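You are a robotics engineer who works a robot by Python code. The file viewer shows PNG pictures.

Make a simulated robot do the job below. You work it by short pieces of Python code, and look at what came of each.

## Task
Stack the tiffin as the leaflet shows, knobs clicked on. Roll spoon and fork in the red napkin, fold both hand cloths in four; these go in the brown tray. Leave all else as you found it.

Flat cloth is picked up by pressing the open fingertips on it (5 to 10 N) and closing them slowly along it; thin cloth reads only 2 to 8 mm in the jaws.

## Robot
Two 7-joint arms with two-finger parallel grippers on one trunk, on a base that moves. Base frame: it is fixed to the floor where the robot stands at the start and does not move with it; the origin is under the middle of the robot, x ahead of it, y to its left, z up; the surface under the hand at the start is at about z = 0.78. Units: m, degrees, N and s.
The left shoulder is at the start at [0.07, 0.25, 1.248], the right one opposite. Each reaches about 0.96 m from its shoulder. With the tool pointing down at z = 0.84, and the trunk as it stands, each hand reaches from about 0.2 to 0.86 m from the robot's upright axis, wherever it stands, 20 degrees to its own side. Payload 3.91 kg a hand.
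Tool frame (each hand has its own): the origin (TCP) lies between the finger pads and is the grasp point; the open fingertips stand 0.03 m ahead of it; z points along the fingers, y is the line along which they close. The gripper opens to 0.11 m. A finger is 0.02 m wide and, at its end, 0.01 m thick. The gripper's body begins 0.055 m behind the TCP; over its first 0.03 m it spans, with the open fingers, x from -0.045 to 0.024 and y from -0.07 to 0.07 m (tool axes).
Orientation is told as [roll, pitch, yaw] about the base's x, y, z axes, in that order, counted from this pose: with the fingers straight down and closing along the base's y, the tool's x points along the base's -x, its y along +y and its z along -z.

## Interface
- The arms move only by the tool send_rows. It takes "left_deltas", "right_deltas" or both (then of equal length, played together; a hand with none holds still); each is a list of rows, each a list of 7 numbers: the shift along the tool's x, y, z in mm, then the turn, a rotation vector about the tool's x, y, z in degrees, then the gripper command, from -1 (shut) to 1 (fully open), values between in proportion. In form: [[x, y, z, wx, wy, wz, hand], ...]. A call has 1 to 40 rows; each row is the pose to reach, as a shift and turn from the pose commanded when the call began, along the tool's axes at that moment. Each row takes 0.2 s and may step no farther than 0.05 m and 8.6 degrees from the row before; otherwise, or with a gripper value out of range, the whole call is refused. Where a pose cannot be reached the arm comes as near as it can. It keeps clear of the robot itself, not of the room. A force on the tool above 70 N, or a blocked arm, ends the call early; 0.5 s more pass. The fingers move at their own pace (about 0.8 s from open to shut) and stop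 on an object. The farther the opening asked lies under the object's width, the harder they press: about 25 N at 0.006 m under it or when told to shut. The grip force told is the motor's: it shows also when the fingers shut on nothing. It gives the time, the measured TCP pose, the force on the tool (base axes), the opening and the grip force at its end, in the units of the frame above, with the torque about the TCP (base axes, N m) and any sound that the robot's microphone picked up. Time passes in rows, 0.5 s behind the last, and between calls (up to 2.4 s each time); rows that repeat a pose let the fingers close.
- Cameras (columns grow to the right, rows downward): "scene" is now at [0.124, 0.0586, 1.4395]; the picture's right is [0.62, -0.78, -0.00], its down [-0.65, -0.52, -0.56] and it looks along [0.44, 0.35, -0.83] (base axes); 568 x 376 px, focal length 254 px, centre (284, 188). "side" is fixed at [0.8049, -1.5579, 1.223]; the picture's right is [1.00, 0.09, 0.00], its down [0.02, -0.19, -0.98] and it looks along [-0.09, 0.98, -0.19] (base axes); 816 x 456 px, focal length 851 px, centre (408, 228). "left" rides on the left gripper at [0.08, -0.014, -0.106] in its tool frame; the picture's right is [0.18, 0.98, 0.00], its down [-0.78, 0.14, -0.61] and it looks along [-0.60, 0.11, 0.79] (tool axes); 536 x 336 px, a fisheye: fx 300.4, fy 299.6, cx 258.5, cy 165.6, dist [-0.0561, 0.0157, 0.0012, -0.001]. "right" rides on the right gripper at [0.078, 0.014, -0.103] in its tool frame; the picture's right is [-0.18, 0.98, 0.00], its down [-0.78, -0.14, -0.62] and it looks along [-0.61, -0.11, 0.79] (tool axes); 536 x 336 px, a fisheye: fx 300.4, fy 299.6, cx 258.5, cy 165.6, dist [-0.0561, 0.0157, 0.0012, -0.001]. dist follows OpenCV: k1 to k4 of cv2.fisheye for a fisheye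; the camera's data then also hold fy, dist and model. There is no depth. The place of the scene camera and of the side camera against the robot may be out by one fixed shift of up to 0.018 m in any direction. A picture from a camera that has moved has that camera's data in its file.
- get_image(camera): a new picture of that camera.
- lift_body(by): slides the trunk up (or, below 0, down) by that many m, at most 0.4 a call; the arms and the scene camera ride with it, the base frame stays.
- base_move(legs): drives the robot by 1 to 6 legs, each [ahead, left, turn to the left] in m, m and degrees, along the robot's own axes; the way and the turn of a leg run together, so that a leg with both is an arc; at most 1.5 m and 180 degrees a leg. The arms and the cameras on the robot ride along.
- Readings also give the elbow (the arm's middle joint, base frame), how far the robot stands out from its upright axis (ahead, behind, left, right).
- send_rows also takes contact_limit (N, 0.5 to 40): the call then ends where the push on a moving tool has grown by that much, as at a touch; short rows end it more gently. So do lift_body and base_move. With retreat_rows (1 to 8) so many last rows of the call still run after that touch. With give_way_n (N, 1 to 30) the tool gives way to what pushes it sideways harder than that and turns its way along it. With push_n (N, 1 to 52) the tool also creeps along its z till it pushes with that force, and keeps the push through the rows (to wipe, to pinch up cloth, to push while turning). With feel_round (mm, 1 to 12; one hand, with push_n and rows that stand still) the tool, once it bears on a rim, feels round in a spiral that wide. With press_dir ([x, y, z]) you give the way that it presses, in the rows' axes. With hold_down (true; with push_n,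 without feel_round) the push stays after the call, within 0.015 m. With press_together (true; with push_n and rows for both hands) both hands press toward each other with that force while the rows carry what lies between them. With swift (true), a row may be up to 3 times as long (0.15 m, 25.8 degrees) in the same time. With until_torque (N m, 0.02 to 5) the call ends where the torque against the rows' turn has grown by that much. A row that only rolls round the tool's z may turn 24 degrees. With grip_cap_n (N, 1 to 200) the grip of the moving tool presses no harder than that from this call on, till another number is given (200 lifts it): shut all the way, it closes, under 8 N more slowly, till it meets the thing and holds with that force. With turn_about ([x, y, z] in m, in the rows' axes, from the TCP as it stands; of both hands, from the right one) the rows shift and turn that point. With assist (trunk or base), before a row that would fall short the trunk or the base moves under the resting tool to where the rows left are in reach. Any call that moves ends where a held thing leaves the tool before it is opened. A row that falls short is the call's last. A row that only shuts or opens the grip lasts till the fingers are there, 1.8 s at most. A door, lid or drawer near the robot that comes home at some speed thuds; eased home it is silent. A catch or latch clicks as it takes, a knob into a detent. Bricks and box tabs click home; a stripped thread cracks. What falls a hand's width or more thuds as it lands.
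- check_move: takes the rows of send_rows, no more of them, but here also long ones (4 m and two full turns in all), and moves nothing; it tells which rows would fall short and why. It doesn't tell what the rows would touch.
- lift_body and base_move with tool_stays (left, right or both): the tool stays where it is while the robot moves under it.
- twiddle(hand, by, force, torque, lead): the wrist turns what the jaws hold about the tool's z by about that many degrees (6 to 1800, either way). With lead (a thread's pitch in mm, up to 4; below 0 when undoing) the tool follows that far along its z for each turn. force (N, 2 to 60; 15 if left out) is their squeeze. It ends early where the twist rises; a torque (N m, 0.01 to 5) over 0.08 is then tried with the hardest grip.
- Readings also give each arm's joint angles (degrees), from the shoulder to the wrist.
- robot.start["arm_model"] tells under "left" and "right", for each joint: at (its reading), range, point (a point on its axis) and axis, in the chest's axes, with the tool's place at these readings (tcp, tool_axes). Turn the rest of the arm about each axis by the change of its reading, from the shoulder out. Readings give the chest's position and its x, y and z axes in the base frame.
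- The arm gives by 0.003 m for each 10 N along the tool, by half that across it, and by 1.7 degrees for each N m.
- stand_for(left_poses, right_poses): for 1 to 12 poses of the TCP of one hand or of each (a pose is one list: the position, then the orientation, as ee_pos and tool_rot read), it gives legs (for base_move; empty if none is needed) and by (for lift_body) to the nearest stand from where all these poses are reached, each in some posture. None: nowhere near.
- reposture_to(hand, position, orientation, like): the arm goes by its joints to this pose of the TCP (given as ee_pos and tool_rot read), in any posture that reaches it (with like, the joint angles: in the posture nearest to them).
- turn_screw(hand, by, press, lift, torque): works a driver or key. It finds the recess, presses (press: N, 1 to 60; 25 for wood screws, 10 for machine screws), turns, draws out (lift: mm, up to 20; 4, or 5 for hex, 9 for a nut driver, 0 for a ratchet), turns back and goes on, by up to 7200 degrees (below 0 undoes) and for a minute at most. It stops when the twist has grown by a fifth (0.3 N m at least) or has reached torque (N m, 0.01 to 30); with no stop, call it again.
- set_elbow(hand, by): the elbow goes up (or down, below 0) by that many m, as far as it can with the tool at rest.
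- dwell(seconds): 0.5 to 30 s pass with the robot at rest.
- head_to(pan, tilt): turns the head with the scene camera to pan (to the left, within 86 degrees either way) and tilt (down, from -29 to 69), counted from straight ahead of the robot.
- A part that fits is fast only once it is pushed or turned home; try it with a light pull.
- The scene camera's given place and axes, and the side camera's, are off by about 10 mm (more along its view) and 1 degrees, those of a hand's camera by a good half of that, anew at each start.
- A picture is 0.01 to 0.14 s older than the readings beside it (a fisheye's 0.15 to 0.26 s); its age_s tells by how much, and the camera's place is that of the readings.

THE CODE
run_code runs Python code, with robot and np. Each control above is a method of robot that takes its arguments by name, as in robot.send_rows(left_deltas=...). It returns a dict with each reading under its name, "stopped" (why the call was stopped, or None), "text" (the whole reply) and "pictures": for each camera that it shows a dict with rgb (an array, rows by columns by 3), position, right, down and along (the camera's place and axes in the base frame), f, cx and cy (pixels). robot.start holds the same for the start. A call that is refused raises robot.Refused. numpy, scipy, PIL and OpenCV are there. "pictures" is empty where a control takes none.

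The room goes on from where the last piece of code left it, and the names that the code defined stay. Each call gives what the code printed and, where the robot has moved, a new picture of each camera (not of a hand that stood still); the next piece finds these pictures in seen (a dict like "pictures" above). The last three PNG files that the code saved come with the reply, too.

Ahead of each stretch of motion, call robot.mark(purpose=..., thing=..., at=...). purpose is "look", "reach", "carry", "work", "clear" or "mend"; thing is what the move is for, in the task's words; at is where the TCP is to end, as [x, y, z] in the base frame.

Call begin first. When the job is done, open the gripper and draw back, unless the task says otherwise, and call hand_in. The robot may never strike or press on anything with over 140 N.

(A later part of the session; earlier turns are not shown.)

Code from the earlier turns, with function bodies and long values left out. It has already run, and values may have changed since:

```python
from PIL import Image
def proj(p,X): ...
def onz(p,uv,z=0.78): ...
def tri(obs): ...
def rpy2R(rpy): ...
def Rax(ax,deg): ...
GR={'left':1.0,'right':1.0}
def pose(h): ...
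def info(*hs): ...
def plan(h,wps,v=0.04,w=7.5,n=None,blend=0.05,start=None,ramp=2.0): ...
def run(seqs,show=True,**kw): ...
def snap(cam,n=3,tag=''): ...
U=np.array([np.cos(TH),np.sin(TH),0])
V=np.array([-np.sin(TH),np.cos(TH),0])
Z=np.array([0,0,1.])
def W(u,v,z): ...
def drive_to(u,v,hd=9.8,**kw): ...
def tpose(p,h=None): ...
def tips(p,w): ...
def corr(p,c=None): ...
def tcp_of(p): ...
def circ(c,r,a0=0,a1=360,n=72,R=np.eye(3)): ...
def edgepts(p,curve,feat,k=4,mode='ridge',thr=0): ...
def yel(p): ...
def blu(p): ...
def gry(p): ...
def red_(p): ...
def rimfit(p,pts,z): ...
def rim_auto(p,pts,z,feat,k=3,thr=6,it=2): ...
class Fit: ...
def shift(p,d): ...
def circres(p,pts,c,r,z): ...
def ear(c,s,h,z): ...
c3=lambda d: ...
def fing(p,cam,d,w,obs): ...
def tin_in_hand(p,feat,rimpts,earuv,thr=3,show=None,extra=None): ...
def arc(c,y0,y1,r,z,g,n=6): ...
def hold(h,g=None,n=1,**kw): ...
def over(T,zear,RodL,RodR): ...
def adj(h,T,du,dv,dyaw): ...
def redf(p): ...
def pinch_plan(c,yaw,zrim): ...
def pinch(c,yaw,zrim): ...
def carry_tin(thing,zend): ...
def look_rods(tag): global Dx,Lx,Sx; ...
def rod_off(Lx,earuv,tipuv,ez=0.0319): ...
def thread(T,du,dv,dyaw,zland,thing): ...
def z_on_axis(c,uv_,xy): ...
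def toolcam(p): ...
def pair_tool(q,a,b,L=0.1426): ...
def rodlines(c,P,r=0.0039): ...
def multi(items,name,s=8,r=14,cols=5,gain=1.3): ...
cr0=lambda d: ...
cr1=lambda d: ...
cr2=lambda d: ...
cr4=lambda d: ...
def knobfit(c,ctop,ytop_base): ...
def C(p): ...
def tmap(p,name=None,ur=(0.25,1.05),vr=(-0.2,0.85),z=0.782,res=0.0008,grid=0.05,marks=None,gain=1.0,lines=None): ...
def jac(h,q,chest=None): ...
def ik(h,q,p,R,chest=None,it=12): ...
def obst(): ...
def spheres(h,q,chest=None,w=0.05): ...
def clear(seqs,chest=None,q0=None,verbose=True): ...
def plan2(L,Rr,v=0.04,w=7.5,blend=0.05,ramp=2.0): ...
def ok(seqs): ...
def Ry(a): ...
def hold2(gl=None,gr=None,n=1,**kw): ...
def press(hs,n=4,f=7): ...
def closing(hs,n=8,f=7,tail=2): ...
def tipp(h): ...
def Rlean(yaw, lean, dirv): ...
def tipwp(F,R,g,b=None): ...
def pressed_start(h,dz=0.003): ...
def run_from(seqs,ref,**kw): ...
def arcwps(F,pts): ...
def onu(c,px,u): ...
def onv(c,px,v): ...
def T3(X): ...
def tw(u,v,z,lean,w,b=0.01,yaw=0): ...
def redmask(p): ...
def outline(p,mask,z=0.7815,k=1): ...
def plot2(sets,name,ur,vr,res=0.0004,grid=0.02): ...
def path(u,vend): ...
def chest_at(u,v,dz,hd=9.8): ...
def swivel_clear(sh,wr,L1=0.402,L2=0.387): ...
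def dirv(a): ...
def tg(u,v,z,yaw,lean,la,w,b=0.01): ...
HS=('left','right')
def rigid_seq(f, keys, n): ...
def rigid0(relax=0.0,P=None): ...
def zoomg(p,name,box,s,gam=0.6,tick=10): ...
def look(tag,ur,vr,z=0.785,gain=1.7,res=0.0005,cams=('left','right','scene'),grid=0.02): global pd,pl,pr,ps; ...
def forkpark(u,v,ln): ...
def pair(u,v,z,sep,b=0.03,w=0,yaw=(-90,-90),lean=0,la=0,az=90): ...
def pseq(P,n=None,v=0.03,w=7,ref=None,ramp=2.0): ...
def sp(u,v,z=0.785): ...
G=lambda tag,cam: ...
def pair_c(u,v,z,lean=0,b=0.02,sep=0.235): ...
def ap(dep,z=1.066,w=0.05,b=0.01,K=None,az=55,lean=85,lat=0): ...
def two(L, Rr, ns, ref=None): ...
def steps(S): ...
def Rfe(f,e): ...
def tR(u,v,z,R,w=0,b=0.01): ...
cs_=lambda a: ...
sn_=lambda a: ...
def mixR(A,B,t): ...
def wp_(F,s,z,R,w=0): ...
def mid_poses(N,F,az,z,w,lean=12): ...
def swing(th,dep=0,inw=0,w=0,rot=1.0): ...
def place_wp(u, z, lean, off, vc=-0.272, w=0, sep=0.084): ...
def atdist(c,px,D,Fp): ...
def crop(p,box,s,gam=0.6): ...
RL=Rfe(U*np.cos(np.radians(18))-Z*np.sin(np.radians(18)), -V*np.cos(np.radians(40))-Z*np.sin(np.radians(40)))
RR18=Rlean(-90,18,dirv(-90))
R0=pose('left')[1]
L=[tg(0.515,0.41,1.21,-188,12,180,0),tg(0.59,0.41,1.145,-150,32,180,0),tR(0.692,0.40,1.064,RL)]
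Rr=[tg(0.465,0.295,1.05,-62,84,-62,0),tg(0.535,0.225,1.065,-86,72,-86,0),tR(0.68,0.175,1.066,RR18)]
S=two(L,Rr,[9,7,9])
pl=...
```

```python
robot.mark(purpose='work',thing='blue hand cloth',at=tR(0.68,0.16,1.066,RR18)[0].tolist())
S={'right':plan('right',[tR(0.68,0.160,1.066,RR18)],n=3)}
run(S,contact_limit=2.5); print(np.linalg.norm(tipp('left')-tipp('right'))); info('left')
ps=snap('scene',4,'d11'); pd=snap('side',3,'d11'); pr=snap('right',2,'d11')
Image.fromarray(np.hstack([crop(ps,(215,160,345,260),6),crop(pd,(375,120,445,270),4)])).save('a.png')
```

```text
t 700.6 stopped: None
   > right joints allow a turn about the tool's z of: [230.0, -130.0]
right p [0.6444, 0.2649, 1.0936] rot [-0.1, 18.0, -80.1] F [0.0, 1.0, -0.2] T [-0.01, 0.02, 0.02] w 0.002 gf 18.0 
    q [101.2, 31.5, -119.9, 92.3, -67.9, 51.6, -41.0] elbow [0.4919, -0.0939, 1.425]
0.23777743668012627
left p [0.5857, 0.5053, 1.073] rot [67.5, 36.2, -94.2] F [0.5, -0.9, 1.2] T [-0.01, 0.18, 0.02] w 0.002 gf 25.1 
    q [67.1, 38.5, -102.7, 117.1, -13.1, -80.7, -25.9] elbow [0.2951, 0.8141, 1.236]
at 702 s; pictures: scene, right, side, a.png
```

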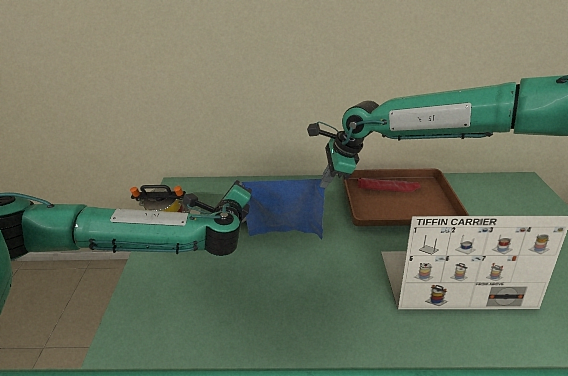

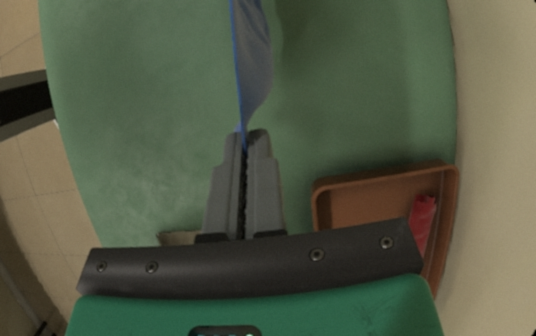

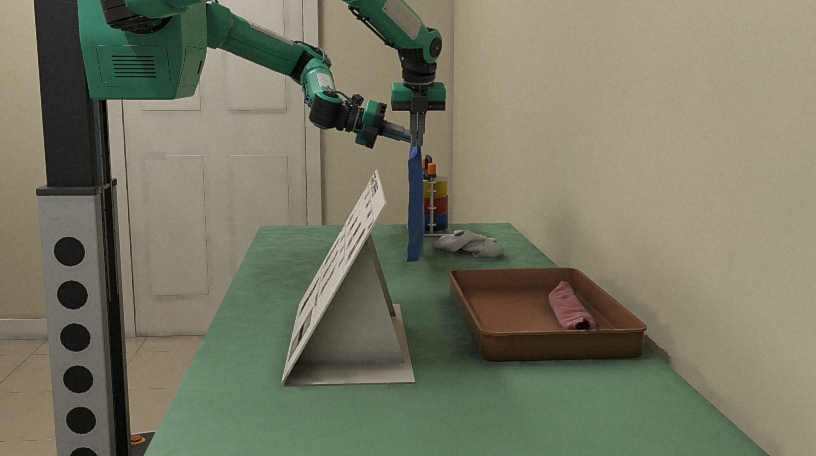

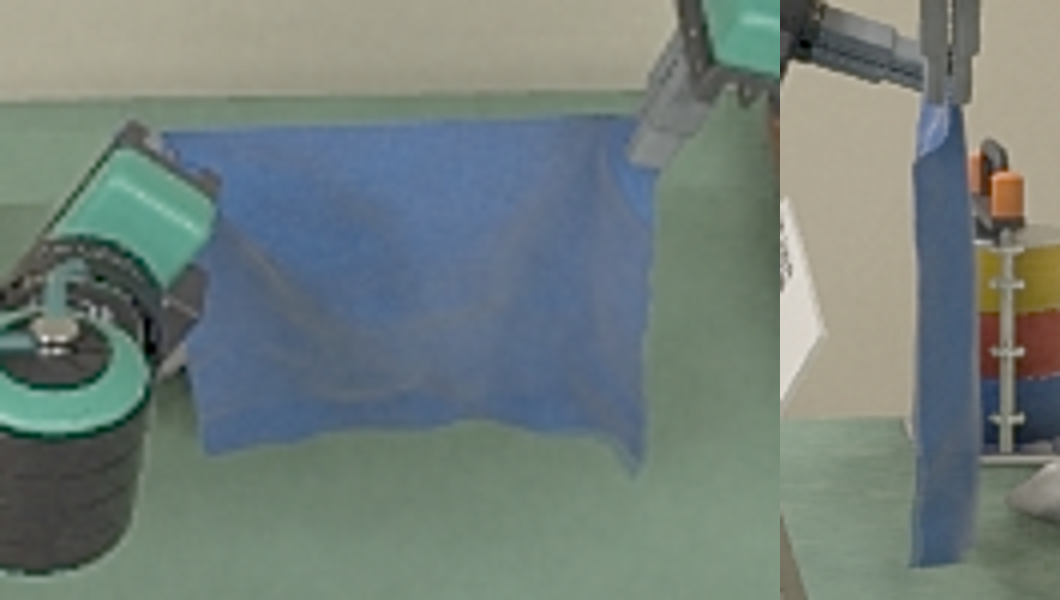

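```python
cd=C(pd); cs=C(ps)
print('R tips',T3(tipp('right')),proj(cd,tipp('right')),proj(cs,tipp('right')),'L tips',T3(tipp('left')),proj(cd,tipp('left')))
Xr,e=tri([(cs,(215+638/6,160+478/6)),(cd,(375+(910-780)/4,120+567/4))]); print(T3(Xr),e)
print(T3(onv(cd,(375+(910-780)/4,120+567/4),0.15)))
print('left bottom',T3(onu(cs,(215+205/6,160+455/6),0.68)),T3(onu(cs,(215+205/6,160+455/6),0.69)))
c15=C(G('c15','side')); print('earlier',T3(onv(c15,(375+195/6,120+820/6),0.15)))
```

```text
R tips [0.68   0.1606 1.0651] [416.6293 146.0094] [321.5086 184.3509] L tips [0.6917 0.3981 1.0637] [412.9619 138.1661]
[0.6555 0.1387 0.8147] [array([-0.1, -0.7]), array([-0.9,  0.6])]
[0.6583 0.15   0.8134]
left bottom [0.68   0.3926 0.8038] [0.69  0.395 0.788]
earlier [0.6584 0.15   0.8247]
at 702 s; pictures: none, as the robot has not moved
```

```python
print({h:T3(tipp(h)) for h in HS}, GR)
keys=[(0.669,1.034),(0.552,1.004),(0.478,0.961),(0.41,0.90)]
L=[tR(u+0.012,0.40,z-0.002,RL) for u,z in keys]
Rr=[tR(u,0.1625,z,RR18) for u,z in keys]
S=two(L,Rr,[3,6,4,5]); steps(S)
robot.mark(purpose='work',thing='blue hand cloth',at=Rr[-1][0].tolist())
if ok(S):
    run(S)
    look('d12',(0.36,0.68),(0.08,0.48),z=0.782,cams=('scene','right'))
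    zoomg(ps,'a.png',(200,230,370,350),6.5,0.6,10)
```

```text
{'left': array([0.6917, 0.3981, 1.0637]), 'right': array([0.68  , 0.1606, 1.0651])} {'left': -1.0, 'right': -1.0}
left n 18 max step 0.027 0.1
right n 18 max step 0.027 0.1
[0.238, 0.238, 0.238, 0.238, 0.238, 0.238, 0.238, 0.238, 0.238, 0.238, 0.238, 0.238, 0.238, 0.238, 0.238, 0.238, 0.238, 0.238]
clear {('left', 'table'): (0.092, 17)} ik err 0.0002 {'left': array([  39.,   34., -122.,  119.,  -47., -105.,  -15.]), 'right': array([  85.,   35., -135.,  125., -131.,   39.,   17.])}
every row is in reach
t 706.3 stopped: None
   > left joints allow a turn about the tool's z of: [170.0, -210.0]
   > right joints allow a turn about the tool's z of: [240.0, -200.0]
left p [0.3199, 0.4609, 0.9079] rot [67.3, 36.5, -93.8] F [0.6, -0.7, 1.0] T [-0.02, 0.14, -0.03] w 0.002 gf 25.0 
    q [30.6, 36.6, -112.1, 119.0, -51.9, -99.2, -20.2] elbow [0.1628, 0.7818, 1.077]
right p [0.3786, 0.2197, 0.9276] rot [0.1, 17.9, -79.9] F [0.4, 0.9, 0.1] T [0.02, 0.07, 0.03] w 0.002 gf 18.4 
    q [78.1, 40.4, -125.5, 125.4, -129.0, 44.8, 8.1] elbow [0.4609, -0.1531, 1.2909]
at 706 s; pictures: scene, right, left, side, c.png, a.png
```

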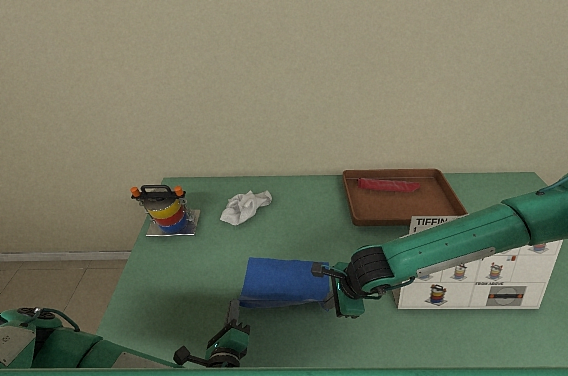

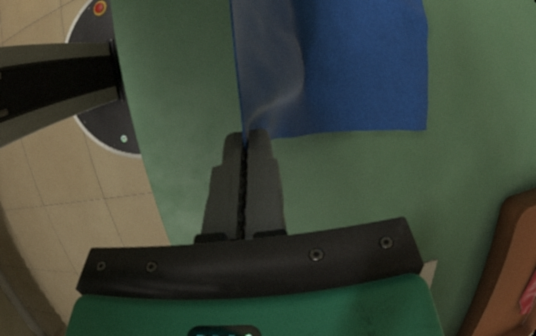

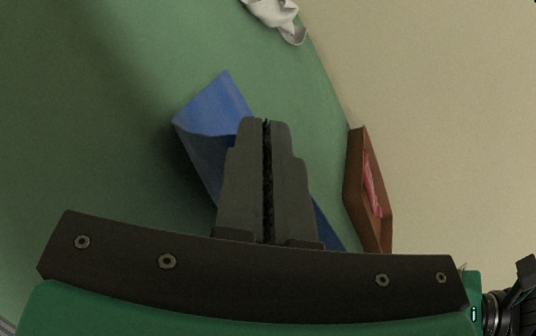

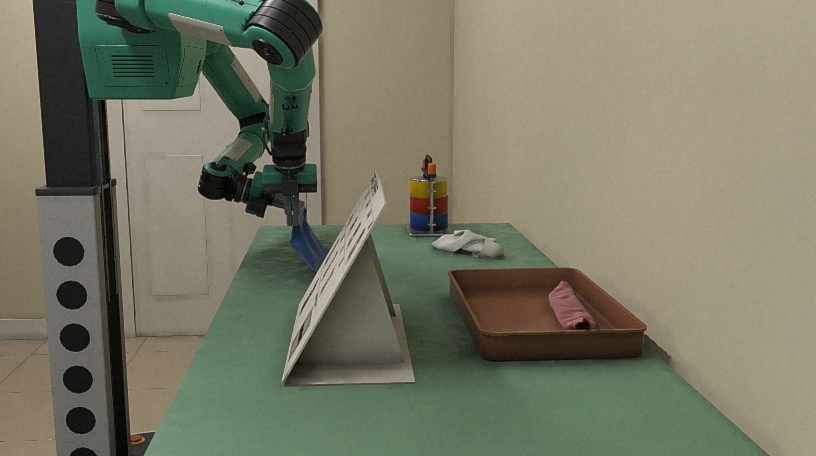

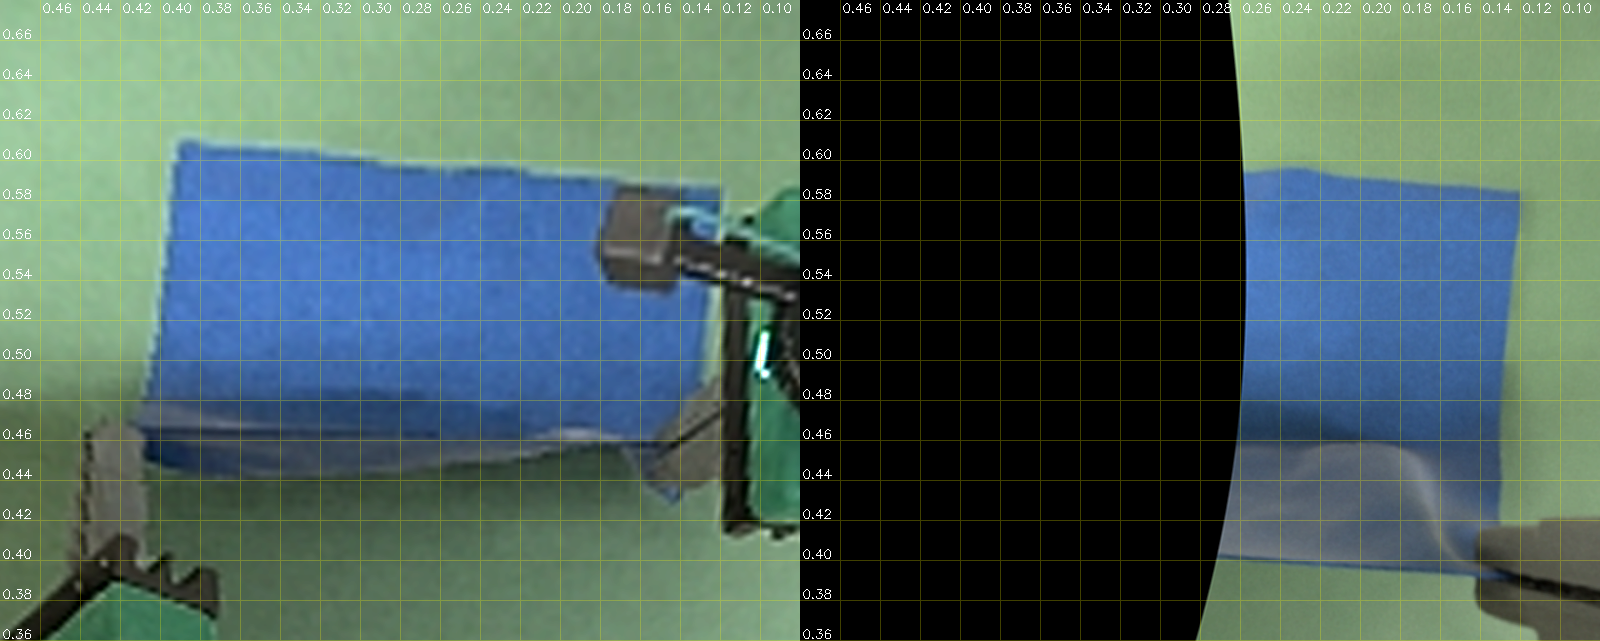

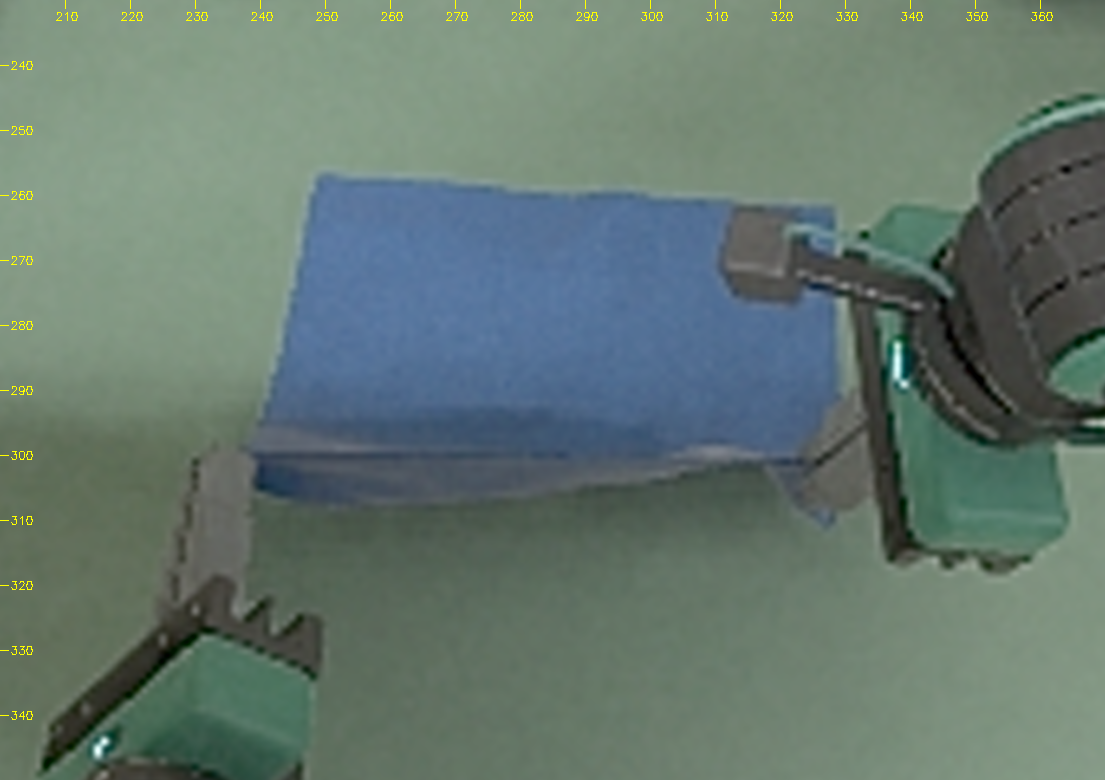

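```python
for t in ['c17','c18','c19','c20','c21','c22']:
    s=G(t,'scene')['st']; print(t, s['time_s'])
    for h in HS:
        p=np.array(s[h+'_ee_pos']); R=rpy2R(s[h+'_tool_rot'])
        print('   ',h,T3(p+0.03*R[:,2]),'z',np.round(T3(R[:,2]),2),'-x',np.round(T3(-R[:,0]),2),'w',s[h+'_grip_width'],s[h+'_gripper_force'],np.round(s[h+'_joint angles']))
Image.fromarray(np.vstack([np.hstack([tmap(G(t,'scene'),None,ur=(0.40,0.66),vr=(0.08,0.46),z=0.783,res=0.0006,grid=0.02,gain=1.6) for t in tt]) for tt in(('c16','c17'),('c18','c19'))])).save('a.png')
print(T3(onz(C(ps),(248.7,256.7),0.782)),T3(onz(C(ps),(328.5,262),0.782)),T3(onz(C(pr),(427,129.5),0.782)),T3(onz(C(pl),(226,70),0.782)))
```

```text
c17 584.5
    left [0.5506 0.4016 0.7876] z [ 0.17  0.02 -0.98] -x [-0.57 -0.82 -0.12] w 0.0018 23.7 [ 51.  34. -96.  98.  41. -68. -48.]
    right [0.5668 0.1653 0.7917] z [-0.36  0.24 -0.9 ] -x [ 0.03 -0.96 -0.26] w 0.002 22.6 [ 58.  26. -98.  74. -86.  65. -51.]
c18 586.9
    left [0.555  0.4134 0.8695] z [ 0.09  0.   -1.  ] -x [-0.17 -0.98 -0.02] w 0.0404 0.1 [ 53.  38. -87. 105.  52. -78. -29.]
    right [0.5957 0.1674 0.8753] z [-0.09  0.15 -0.99] -x [-0.26 -0.96 -0.12] w 0.0398 0.2 [  68.   31. -102.   92. -102.   63.  -12.]
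c19 591.0
    left [0.4642 0.2711 0.808 ] z [ 0.18  0.02 -0.98] -x [0.98 0.11 0.18] w 0.0374 0.1 [ 25.  17. -72. 103.  19. -92.  78.]
    right [0.5647 0.2827 0.8073] z [-0.17 -0.02 -0.99] -x [-0.98 -0.1   0.17] w 0.0398 0.0 [  61.   10. -101.   74. -106.   72.   63.]
c20 601.4
    left [0.4647 0.2709 0.7829] z [ 0.17  0.01 -0.98] -x [0.98 0.11 0.18] w 0.0042 24.9 [ 25.  17. -73.  99.  19. -88.  78.]
    right [0.5671 0.2833 0.7806] z [-0.18 -0.02 -0.98] -x [-0.98 -0.11  0.18] w 0.0066 9.4 [  59.    8. -101.   69. -106.   71.   60.]
c21 604.2
    left [0.465  0.2708 0.9294] z [ 0.17  0.02 -0.98] -x [0.98 0.11 0.18] w 0.0042 25.6 [  30.   16.  -67.  116.   26. -109.   80.]
    right [0.5672 0.2828 0.9279] z [-0.18 -0.02 -0.98] -x [-0.98 -0.11  0.18] w 0.002 25.4 [  70.   14.  -96.   87. -100.   82.   68.]
c22 614.9
    left [ 0.7978 -0.225   1.0808] z [-0.   -0.17 -0.99] -x [-0.01 -0.99  0.17] w 0.004 25.4 [ 56.  28. -72. 101.  65. -87. -24.]
    right [ 0.7967 -0.3269  1.0793] z [ 0.    0.18 -0.98] -x [0.   0.98 0.18] w 0.0018 24.8 [  66.   30.  -86.  102. -108.   77.  161.]
[0.6098 0.391  0.782 ] [0.5851 0.1185 0.782 ] [0.5859 0.1197 0.782 ] [0.602  0.3857 0.782 ]
at 706 s; pictures: a.png
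```

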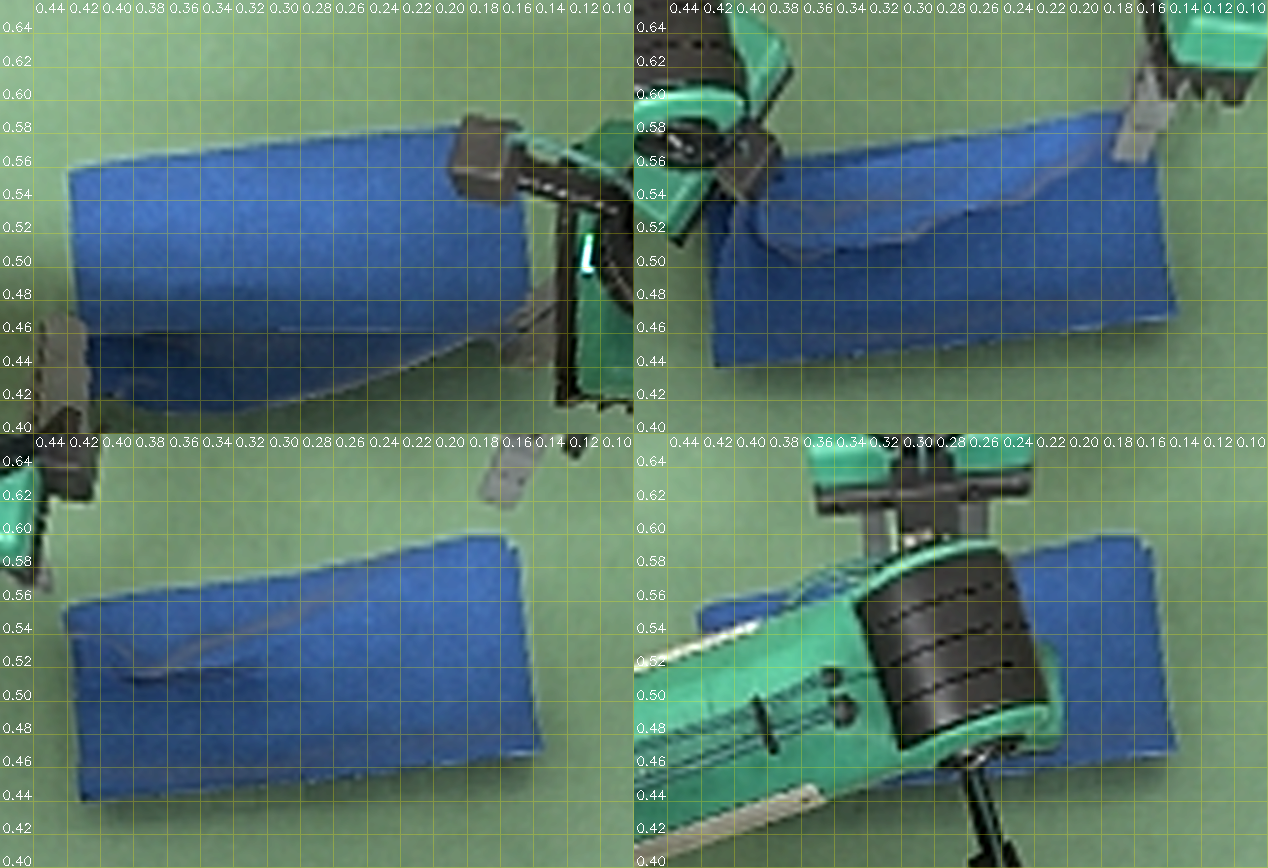

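```python
s17=G('c17','scene')['st']; RL17=rpy2R(s17['left_tool_rot']); RR17=rpy2R(s17['right_tool_rot'])
az=-5; sd=-dirv(az)
RLe=Rax(Z,az-6)@RL17; RRe=Rax(Z,az-6)@RR17
FLp=W(0.5966,0.374,0); FRp=W(0.565,0.138,0)
L=[wp_(FLp,0.125,0.898,mixR(RL,RLe,0.3)),wp_(FLp,0.07,0.877,mixR(RL,RLe,0.62)),wp_(FLp,0.027,0.838,mixR(RL,RLe,0.88)),wp_(FLp,0,0.788,RLe)]
Rr=[wp_(FRp,0.112,0.898,mixR(RR18,RRe,0.3)),wp_(FRp,0.065,0.877,mixR(RR18,RRe,0.62)),wp_(FRp,0.026,0.838,mixR(RR18,RRe,0.88)),wp_(FRp,0,0.791,RRe)]
S=two(L,Rr,[4,4,4,4]); steps(S)
robot.mark(purpose='work',thing='blue hand cloth',at=Rr[-1][0].tolist())
if ok(S):
    run(S)
    look('d13',(0.42,0.66),(0.06,0.44),z=0.784,res=0.0006)
```

```text
left n 16 max step 0.019 5.9
right n 16 max step 0.017 1.9
[0.239, 0.239, 0.238, 0.238, 0.238, 0.238, 0.238, 0.238, 0.238, 0.238, 0.238, 0.238, 0.238, 0.238, 0.238, 0.238]
clear {('left', 'table'): (0.078, 15), ('right', 'leaflet'): (0.031, 15, 11), ('right', 'table'): (0.064, 15)} ik err 0.0002 {'left': array([ 52.,  28., -94.,  89.,  46., -65., -64.]), 'right': array([  70.,   27., -119.,   75.,  -68.,   50.,  -49.])}
every row is in reach
t 710.1 stopped: None
   > left joints allow a turn about the tool's z of: [130.0, -290.0]
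   > right joints allow a turn about the tool's z of: [230.0, -120.0]
left p [0.5183, 0.469, 0.8175] rot [7.9, 6.8, -126.1] F [0.8, -0.5, 1.1] T [-0.01, 0.09, 0.0] w 0.002 gf 24.9 
    q [51.8, 28.6, -93.1, 89.8, 44.4, -65.7, -63.5] elbow [0.289, 0.7519, 1.143]
right p [0.5444, 0.2242, 0.8187] rot [-20.3, 15.3, -89.7] F [0.4, 0.4, 0.4] T [0.02, 0.04, 0.01] w 0.002 gf 17.9 
    q [68.4, 28.7, -115.6, 76.8, -71.4, 50.8, -47.0] elbow [0.4751, -0.0791, 1.227]
at 710 s; pictures: scene, right, left, side, c.png
```

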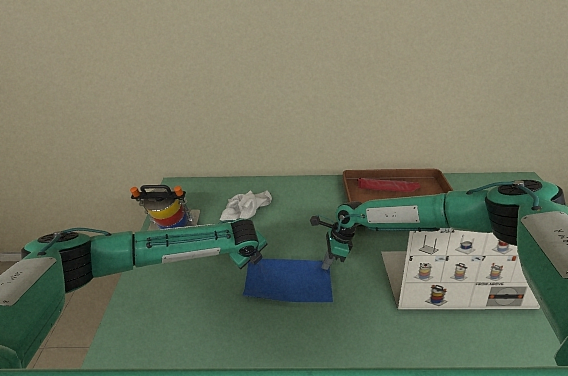

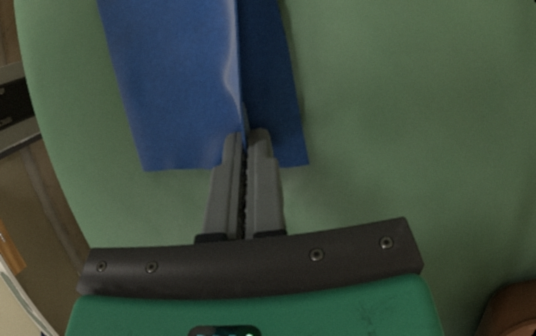

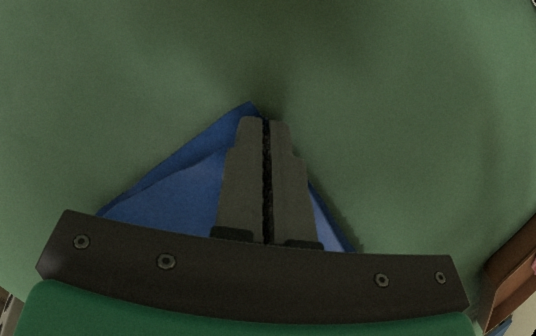

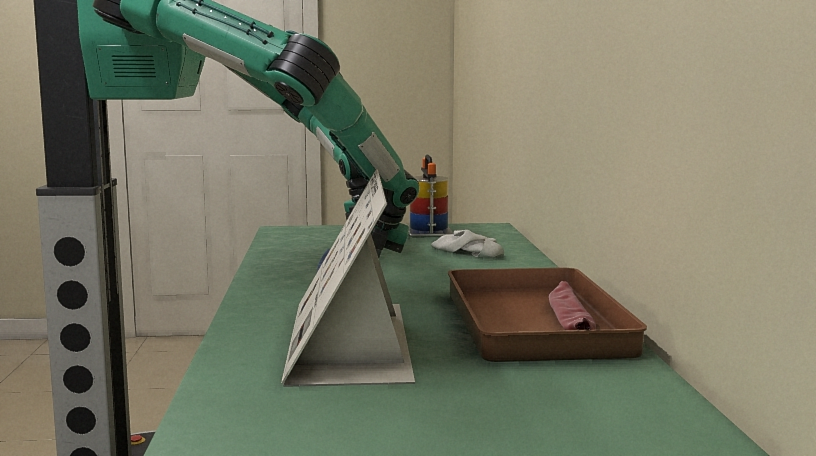

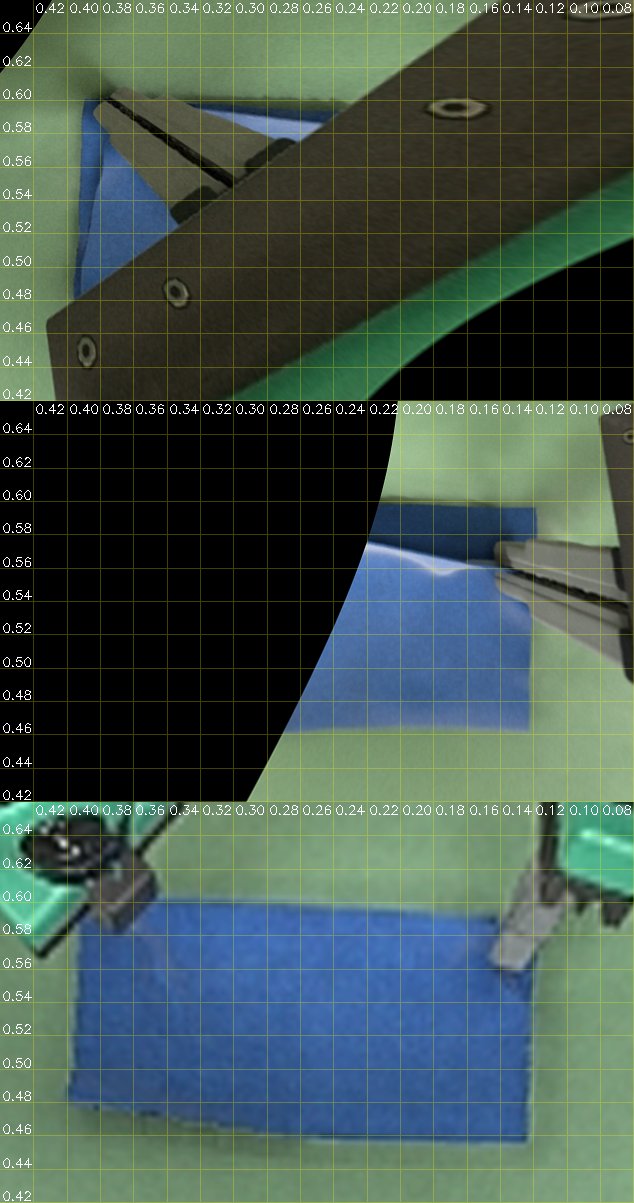

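```python
FL2=W(0.592,0.3745,0); FR2=W(0.5695,0.138,0)
L=[wp_(FL2,0,0.7875,RLe),wp_(FL2,0,0.7885,RLe,0.012),wp_(FL2,0,0.797,RLe,0.026),tg(0.59,0.385,0.85,-122,10,175,0.04),tg(0.50,0.40,0.89,-55,14,178,0.05)]
Rr=[wp_(FR2,0,0.7905,RRe),wp_(FR2,0.0,0.7915,RRe,0.012),wp_(FR2,0.0,0.80,RRe,0.026),tg(0.585,0.138,0.855,-112,18,-30,0.04),tg(0.61,0.19,0.89,-165,8,0,0.05)]
S=two(L,Rr,[2,2,2,4,10]); steps(S)
robot.mark(purpose='clear',thing='blue hand cloth',at=Rr[-1][0].tolist())
if ok(S):
    run(S)
    look('d14',(0.42,0.66),(0.06,0.44),z=0.784,res=0.0006)
```

```text
left n 20 max step 0.018 9.3
right n 20 max step 0.02 6.9
[0.238, 0.238, 0.238, 0.238, 0.238, 0.238, 0.238, 0.242, 0.246, 0.247, 0.246, 0.245, 0.242, 0.24, 0.238, 0.236, 0.236, 0.236, 0.237, 0.237]
clear {('left', 'table'): (0.077, 0), ('right', 'leaflet'): (0.027, 1, 11), ('right', 'table'): (0.063, 2)} ik err 0.0002 {'left': array([ 37.,  39., -75., 119.,  32., -86.,  20.]), 'right': array([  87.,   15., -127.,   84.,  -80.,   55.,   48.])}
every row is in reach
Traceback (most recent call last):
  File "code251", line 7, in <module>
    run(S)
    ~~~^^^
  File "code4", line 69, in run
    r=upd(robot.send_rows(**args,**kw),show)
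          ~~~~~~~~~~~~~~~^^^^^^^^^^^^^
Refused: row 17 steps farther than a row can; nothing moved
at 710 s; pictures: scene, side
```

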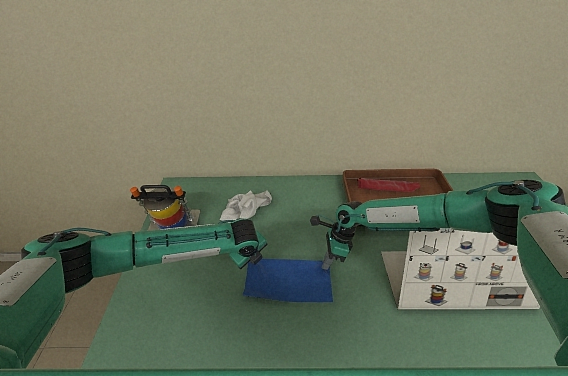

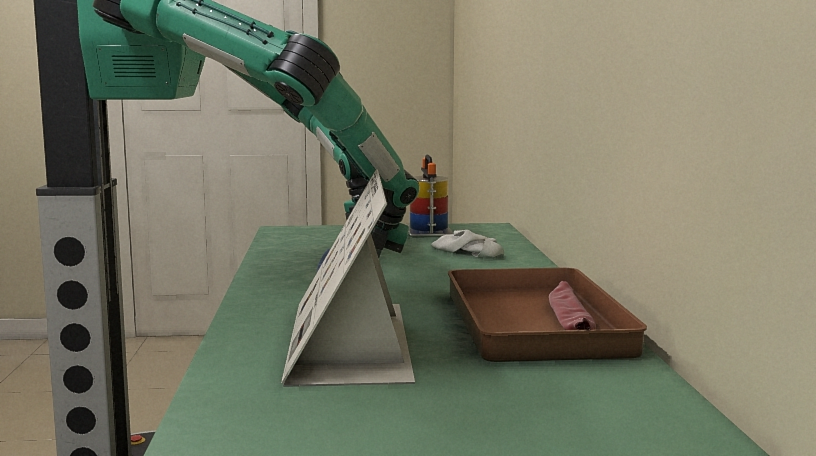

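```python
print({h:T3(tipp(h)) for h in HS}, GR)
S=two(L,Rr,[2,2,2,4,12]); steps(S)
robot.mark(purpose='clear',thing='blue hand cloth',at=Rr[-1][0].tolist())
run(S)
look('d14',(0.42,0.66),(0.06,0.44),z=0.784,res=0.0006)
```

```text
{'left': array([0.596 , 0.3734, 0.788 ]), 'right': array([0.5656, 0.1373, 0.7916])} {'left': -1.0, 'right': -1.0}
left n 22 max step 0.019 7.5
right n 22 max step 0.02 6.7
[0.238, 0.238, 0.238, 0.238, 0.238, 0.238, 0.238, 0.241, 0.245, 0.247, 0.246, 0.245, 0.244, 0.242, 0.24, 0.238, 0.237, 0.236, 0.236, 0.236, 0.237, 0.237]
t 715.4 stopped: None
   > left joints allow a turn about the tool's z of: [240.0, -220.0]
   > right joints allow a turn about the tool's z of: [130.0, -220.0]
left p [0.4193, 0.4784, 0.9191] rot [10.9, -8.0, -46.1] F [0.8, 0.1, 0.9] T [-0.01, 0.12, 0.0] w 0.0488 gf 0.1 
    q [37.8, 38.7, -75.2, 118.6, 32.9, -86.8, 19.7] elbow [0.1999, 0.8001, 1.115]
right p [0.5735, 0.2926, 0.919] rot [-2.3, -8.0, -154.9] F [0.4, 0.1, 0.2] T [0.03, 0.06, -0.01] w 0.0504 gf 0.1 
    q [87.3, 15.5, -127.2, 84.1, -79.4, 55.2, 47.8] elbow [0.5182, 0.014, 1.3371]
at 715 s; pictures: scene, right, left, side, c.png
```

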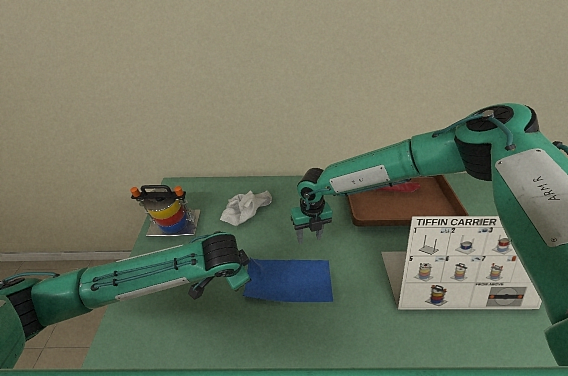

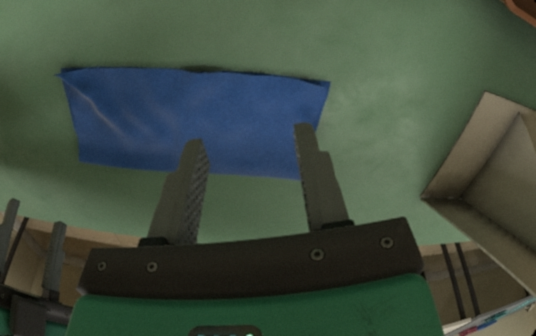

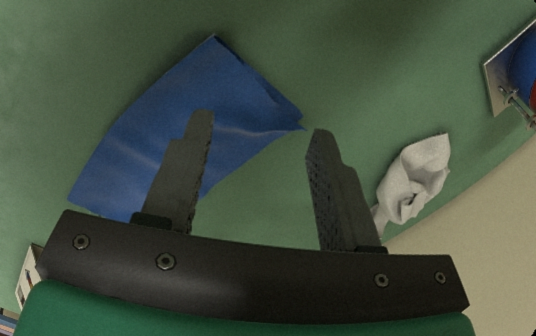

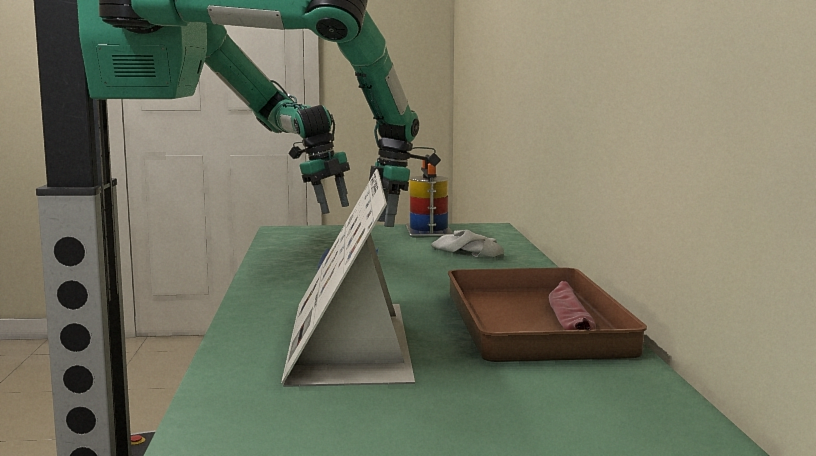

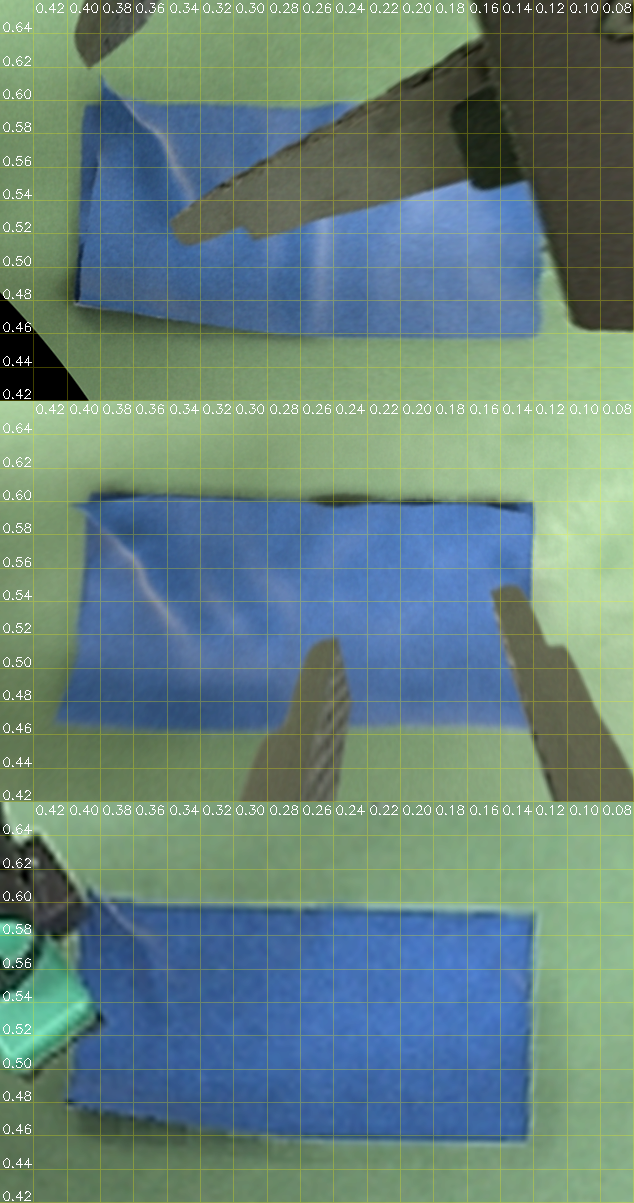

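```python
az=-2
N=(0.476,0.260); Fq=(0.573,0.2565)
def mp(z,w,ln=12,lf=2): return tg(N[0],N[1],z,az,ln,180+az,w),tg(Fq[0],Fq[1],z,az-180,lf,az,w)
a1,b1=mp(0.825,0.045); a2,b2=mp(0.7875,0.045); _,b2=mp(0.786,0.045)
L=[tg(0.47,0.29,0.865,-14,13,178,0.045),a1,a2]; Rr=[tg(0.588,0.24,0.865,-179,4,0,0.045),b1,b2]
S=two(L,Rr,[7,4,4]); steps(S)
robot.mark(purpose='reach',thing='blue hand cloth middle line',at=b2[0].tolist())
print(ok(S))
```

```text
left n 15 max step 0.023 8.0
right n 15 max step 0.015 3.0
[0.229, 0.21, 0.187, 0.168, 0.152, 0.139, 0.129, 0.118, 0.106, 0.098, 0.097, 0.097, 0.097, 0.097, 0.097]
clear {('left', 'table'): (0.082, 14), ('right', 'table'): (0.082, 14), 'arms': (0.018, 10, (19, 19))} ik err 0.0002 {'left': array([ 23.,  15., -69.,  98.,  15., -87.,  67.]), 'right': array([  78.,    4., -134.,   77.,  -92.,   45.,   80.])}
every row is in reach
True
at 715 s; pictures: scene, side
```

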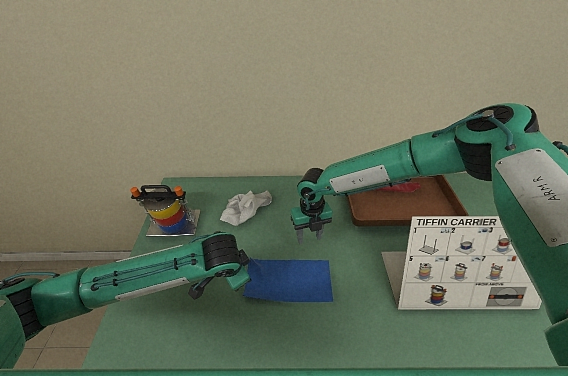

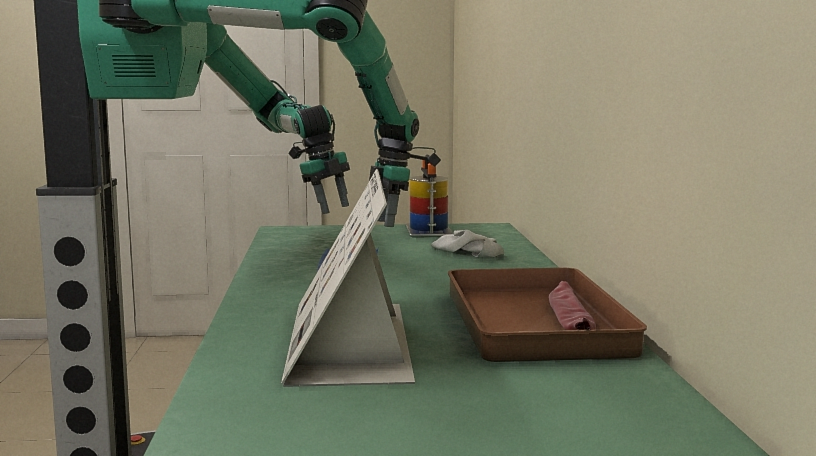

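```python
a1,b1=mp(0.825,0.045,15,2); a2,_=mp(0.7875,0.045,15,2); _,b2=mp(0.785,0.045,15,2)
L=[tg(0.47,0.29,0.865,-14,15,178,0.045),a1,a2]; Rr=[tg(0.588,0.24,0.865,-179,4,0,0.045),b1,b2]
S=two(L,Rr,[7,4,4]); steps(S)
if ok(S):
    run(S)
    robot.mark(purpose='work',thing='blue hand cloth middle line',at=b2[0].tolist())
    press(['left','right'],4,6)
    look('d15',(0.43,0.63),(0.16,0.36),z=0.783,res=0.0004,cams=('left','right'))
```

```text
left n 15 max step 0.023 8.0
right n 15 max step 0.015 3.0
[0.229, 0.21, 0.187, 0.168, 0.152, 0.139, 0.129, 0.118, 0.106, 0.098, 0.097, 0.097, 0.097, 0.097, 0.097]
clear {('left', 'table'): (0.08, 14), ('right', 'table'): (0.081, 14), 'arms': (0.024, 14, (19, 19))} ik err 0.0002 {'left': array([ 22.,  15., -70.,  99.,  12., -86.,  68.]), 'right': array([  78.,    4., -134.,   77.,  -92.,   45.,   80.])}
every row is in reach
t 718.8 stopped: None
   > left joints allow a turn about the tool's z of: [170.0, -140.0]
   > right joints allow a turn about the tool's z of: [90.0, -250.0]
left p [0.4168, 0.3363, 0.8165] rot [0.0, -15.2, 7.5] F [0.7, -0.1, 1.0] T [0.01, 0.11, 0.01] w 0.0458 gf 0.1 
    q [21.4, 15.4, -69.8, 99.0, 11.1, -86.2, 67.8] elbow [0.1709, 0.6461, 1.006]
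right p [0.522, 0.3495, 0.8156] rot [0.1, -1.8, -172.4] F [0.3, 0.3, 0.4] T [-0.01, 0.05, -0.01] w 0.0464 gf 0.1 
    q [73.4, 7.9, -125.0, 78.1, -99.6, 51.5, 80.0] elbow [0.4989, 0.065, 1.243]
t 720.0 stopped: None
   > left joints allow a turn about the tool's z of: [170.0, -130.0]
   > right joints allow a turn about the tool's z of: [100.0, -250.0]
left p [0.4178, 0.3364, 0.8127] rot [-0.1, -15.1, 7.5] F [0.2, -0.2, 3.1] T [-0.02, 0.13, 0.01] w 0.0428 gf 0.5 
    q [21.4, 15.3, -69.7, 98.2, 11.2, -85.5, 67.6] elbow [0.171, 0.645, 1.0058]
right p [0.5217, 0.3496, 0.8094] rot [0.0, -1.8, -172.4] F [0.7, -0.6, 5.1] T [0.08, 0.01, -0.02] w 0.0434 gf 0.1 
    q [72.7, 7.6, -125.0, 77.1, -99.7, 51.2, 79.7] elbow [0.498, 0.066, 1.2382]
at 720 s; pictures: scene, right, left, side, c.png
```

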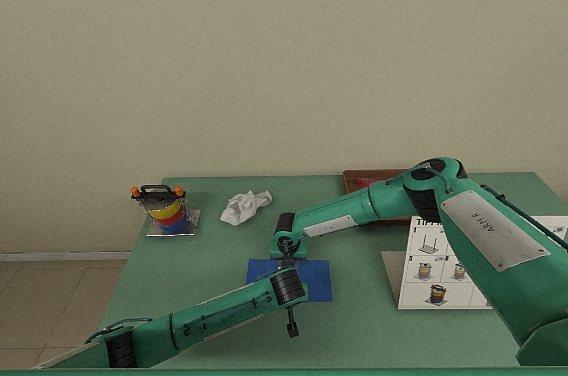

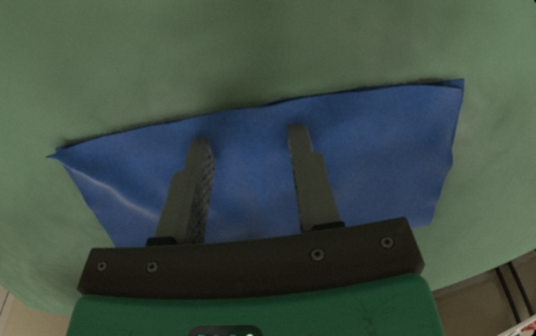

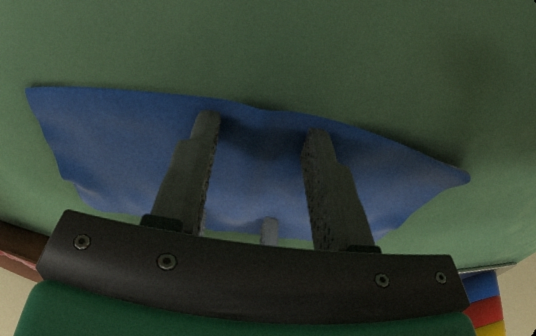

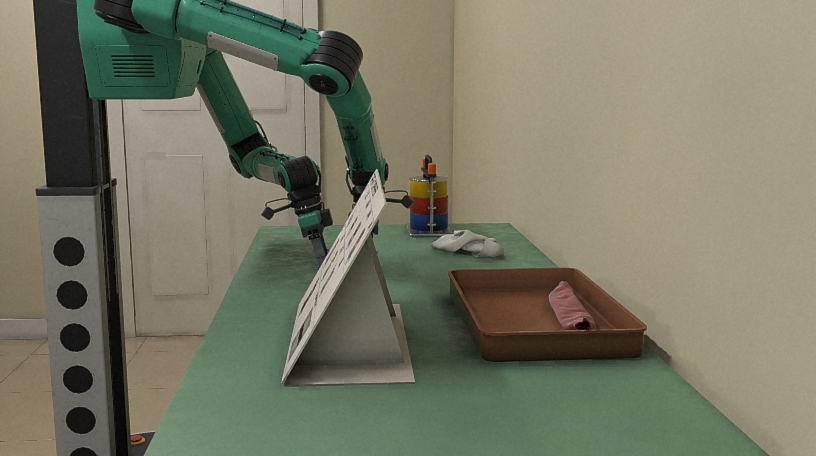

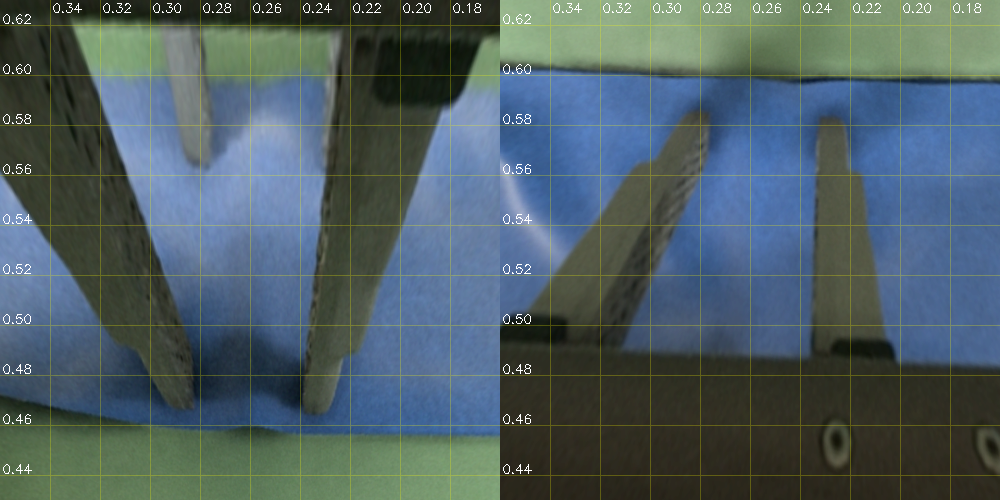

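```python
closing(['left','right'],6,6.5,tail=2)
pl=snap('left',2,'d16'); pr=snap('right',2,'d16')
zoomg(pl,'a.png',(150,50,390,220),4,0.55,10); zoomg(pr,'b.png',(130,60,370,230),4,0.55,10)
```

```text
t 727.6 stopped: None
   > left joints allow a turn about the tool's z of: [170.0, -130.0]
   > right joints allow a turn about the tool's z of: [100.0, -250.0]
left p [0.4182, 0.3364, 0.8126] rot [0.0, -15.2, 7.9] F [0.7, -0.1, 7.5] T [0.06, 0.07, 0.02] w 0.0078 gf 5.8 
    q [21.2, 15.1, -69.4, 98.0, 10.9, -85.7, 67.6] elbow [0.17, 0.6429, 1.005]
right p [0.5215, 0.3498, 0.8094] rot [0.0, -1.8, -172.3] F [0.2, 0.5, 6.9] T [0.02, 0.02, -0.01] w 0.007 gf 3.7 
    q [72.6, 7.7, -124.9, 77.1, -99.8, 51.2, 79.5] elbow [0.4969, 0.0659, 1.237]
at 728 s; pictures: scene, right, left, side, a.png, b.png
```

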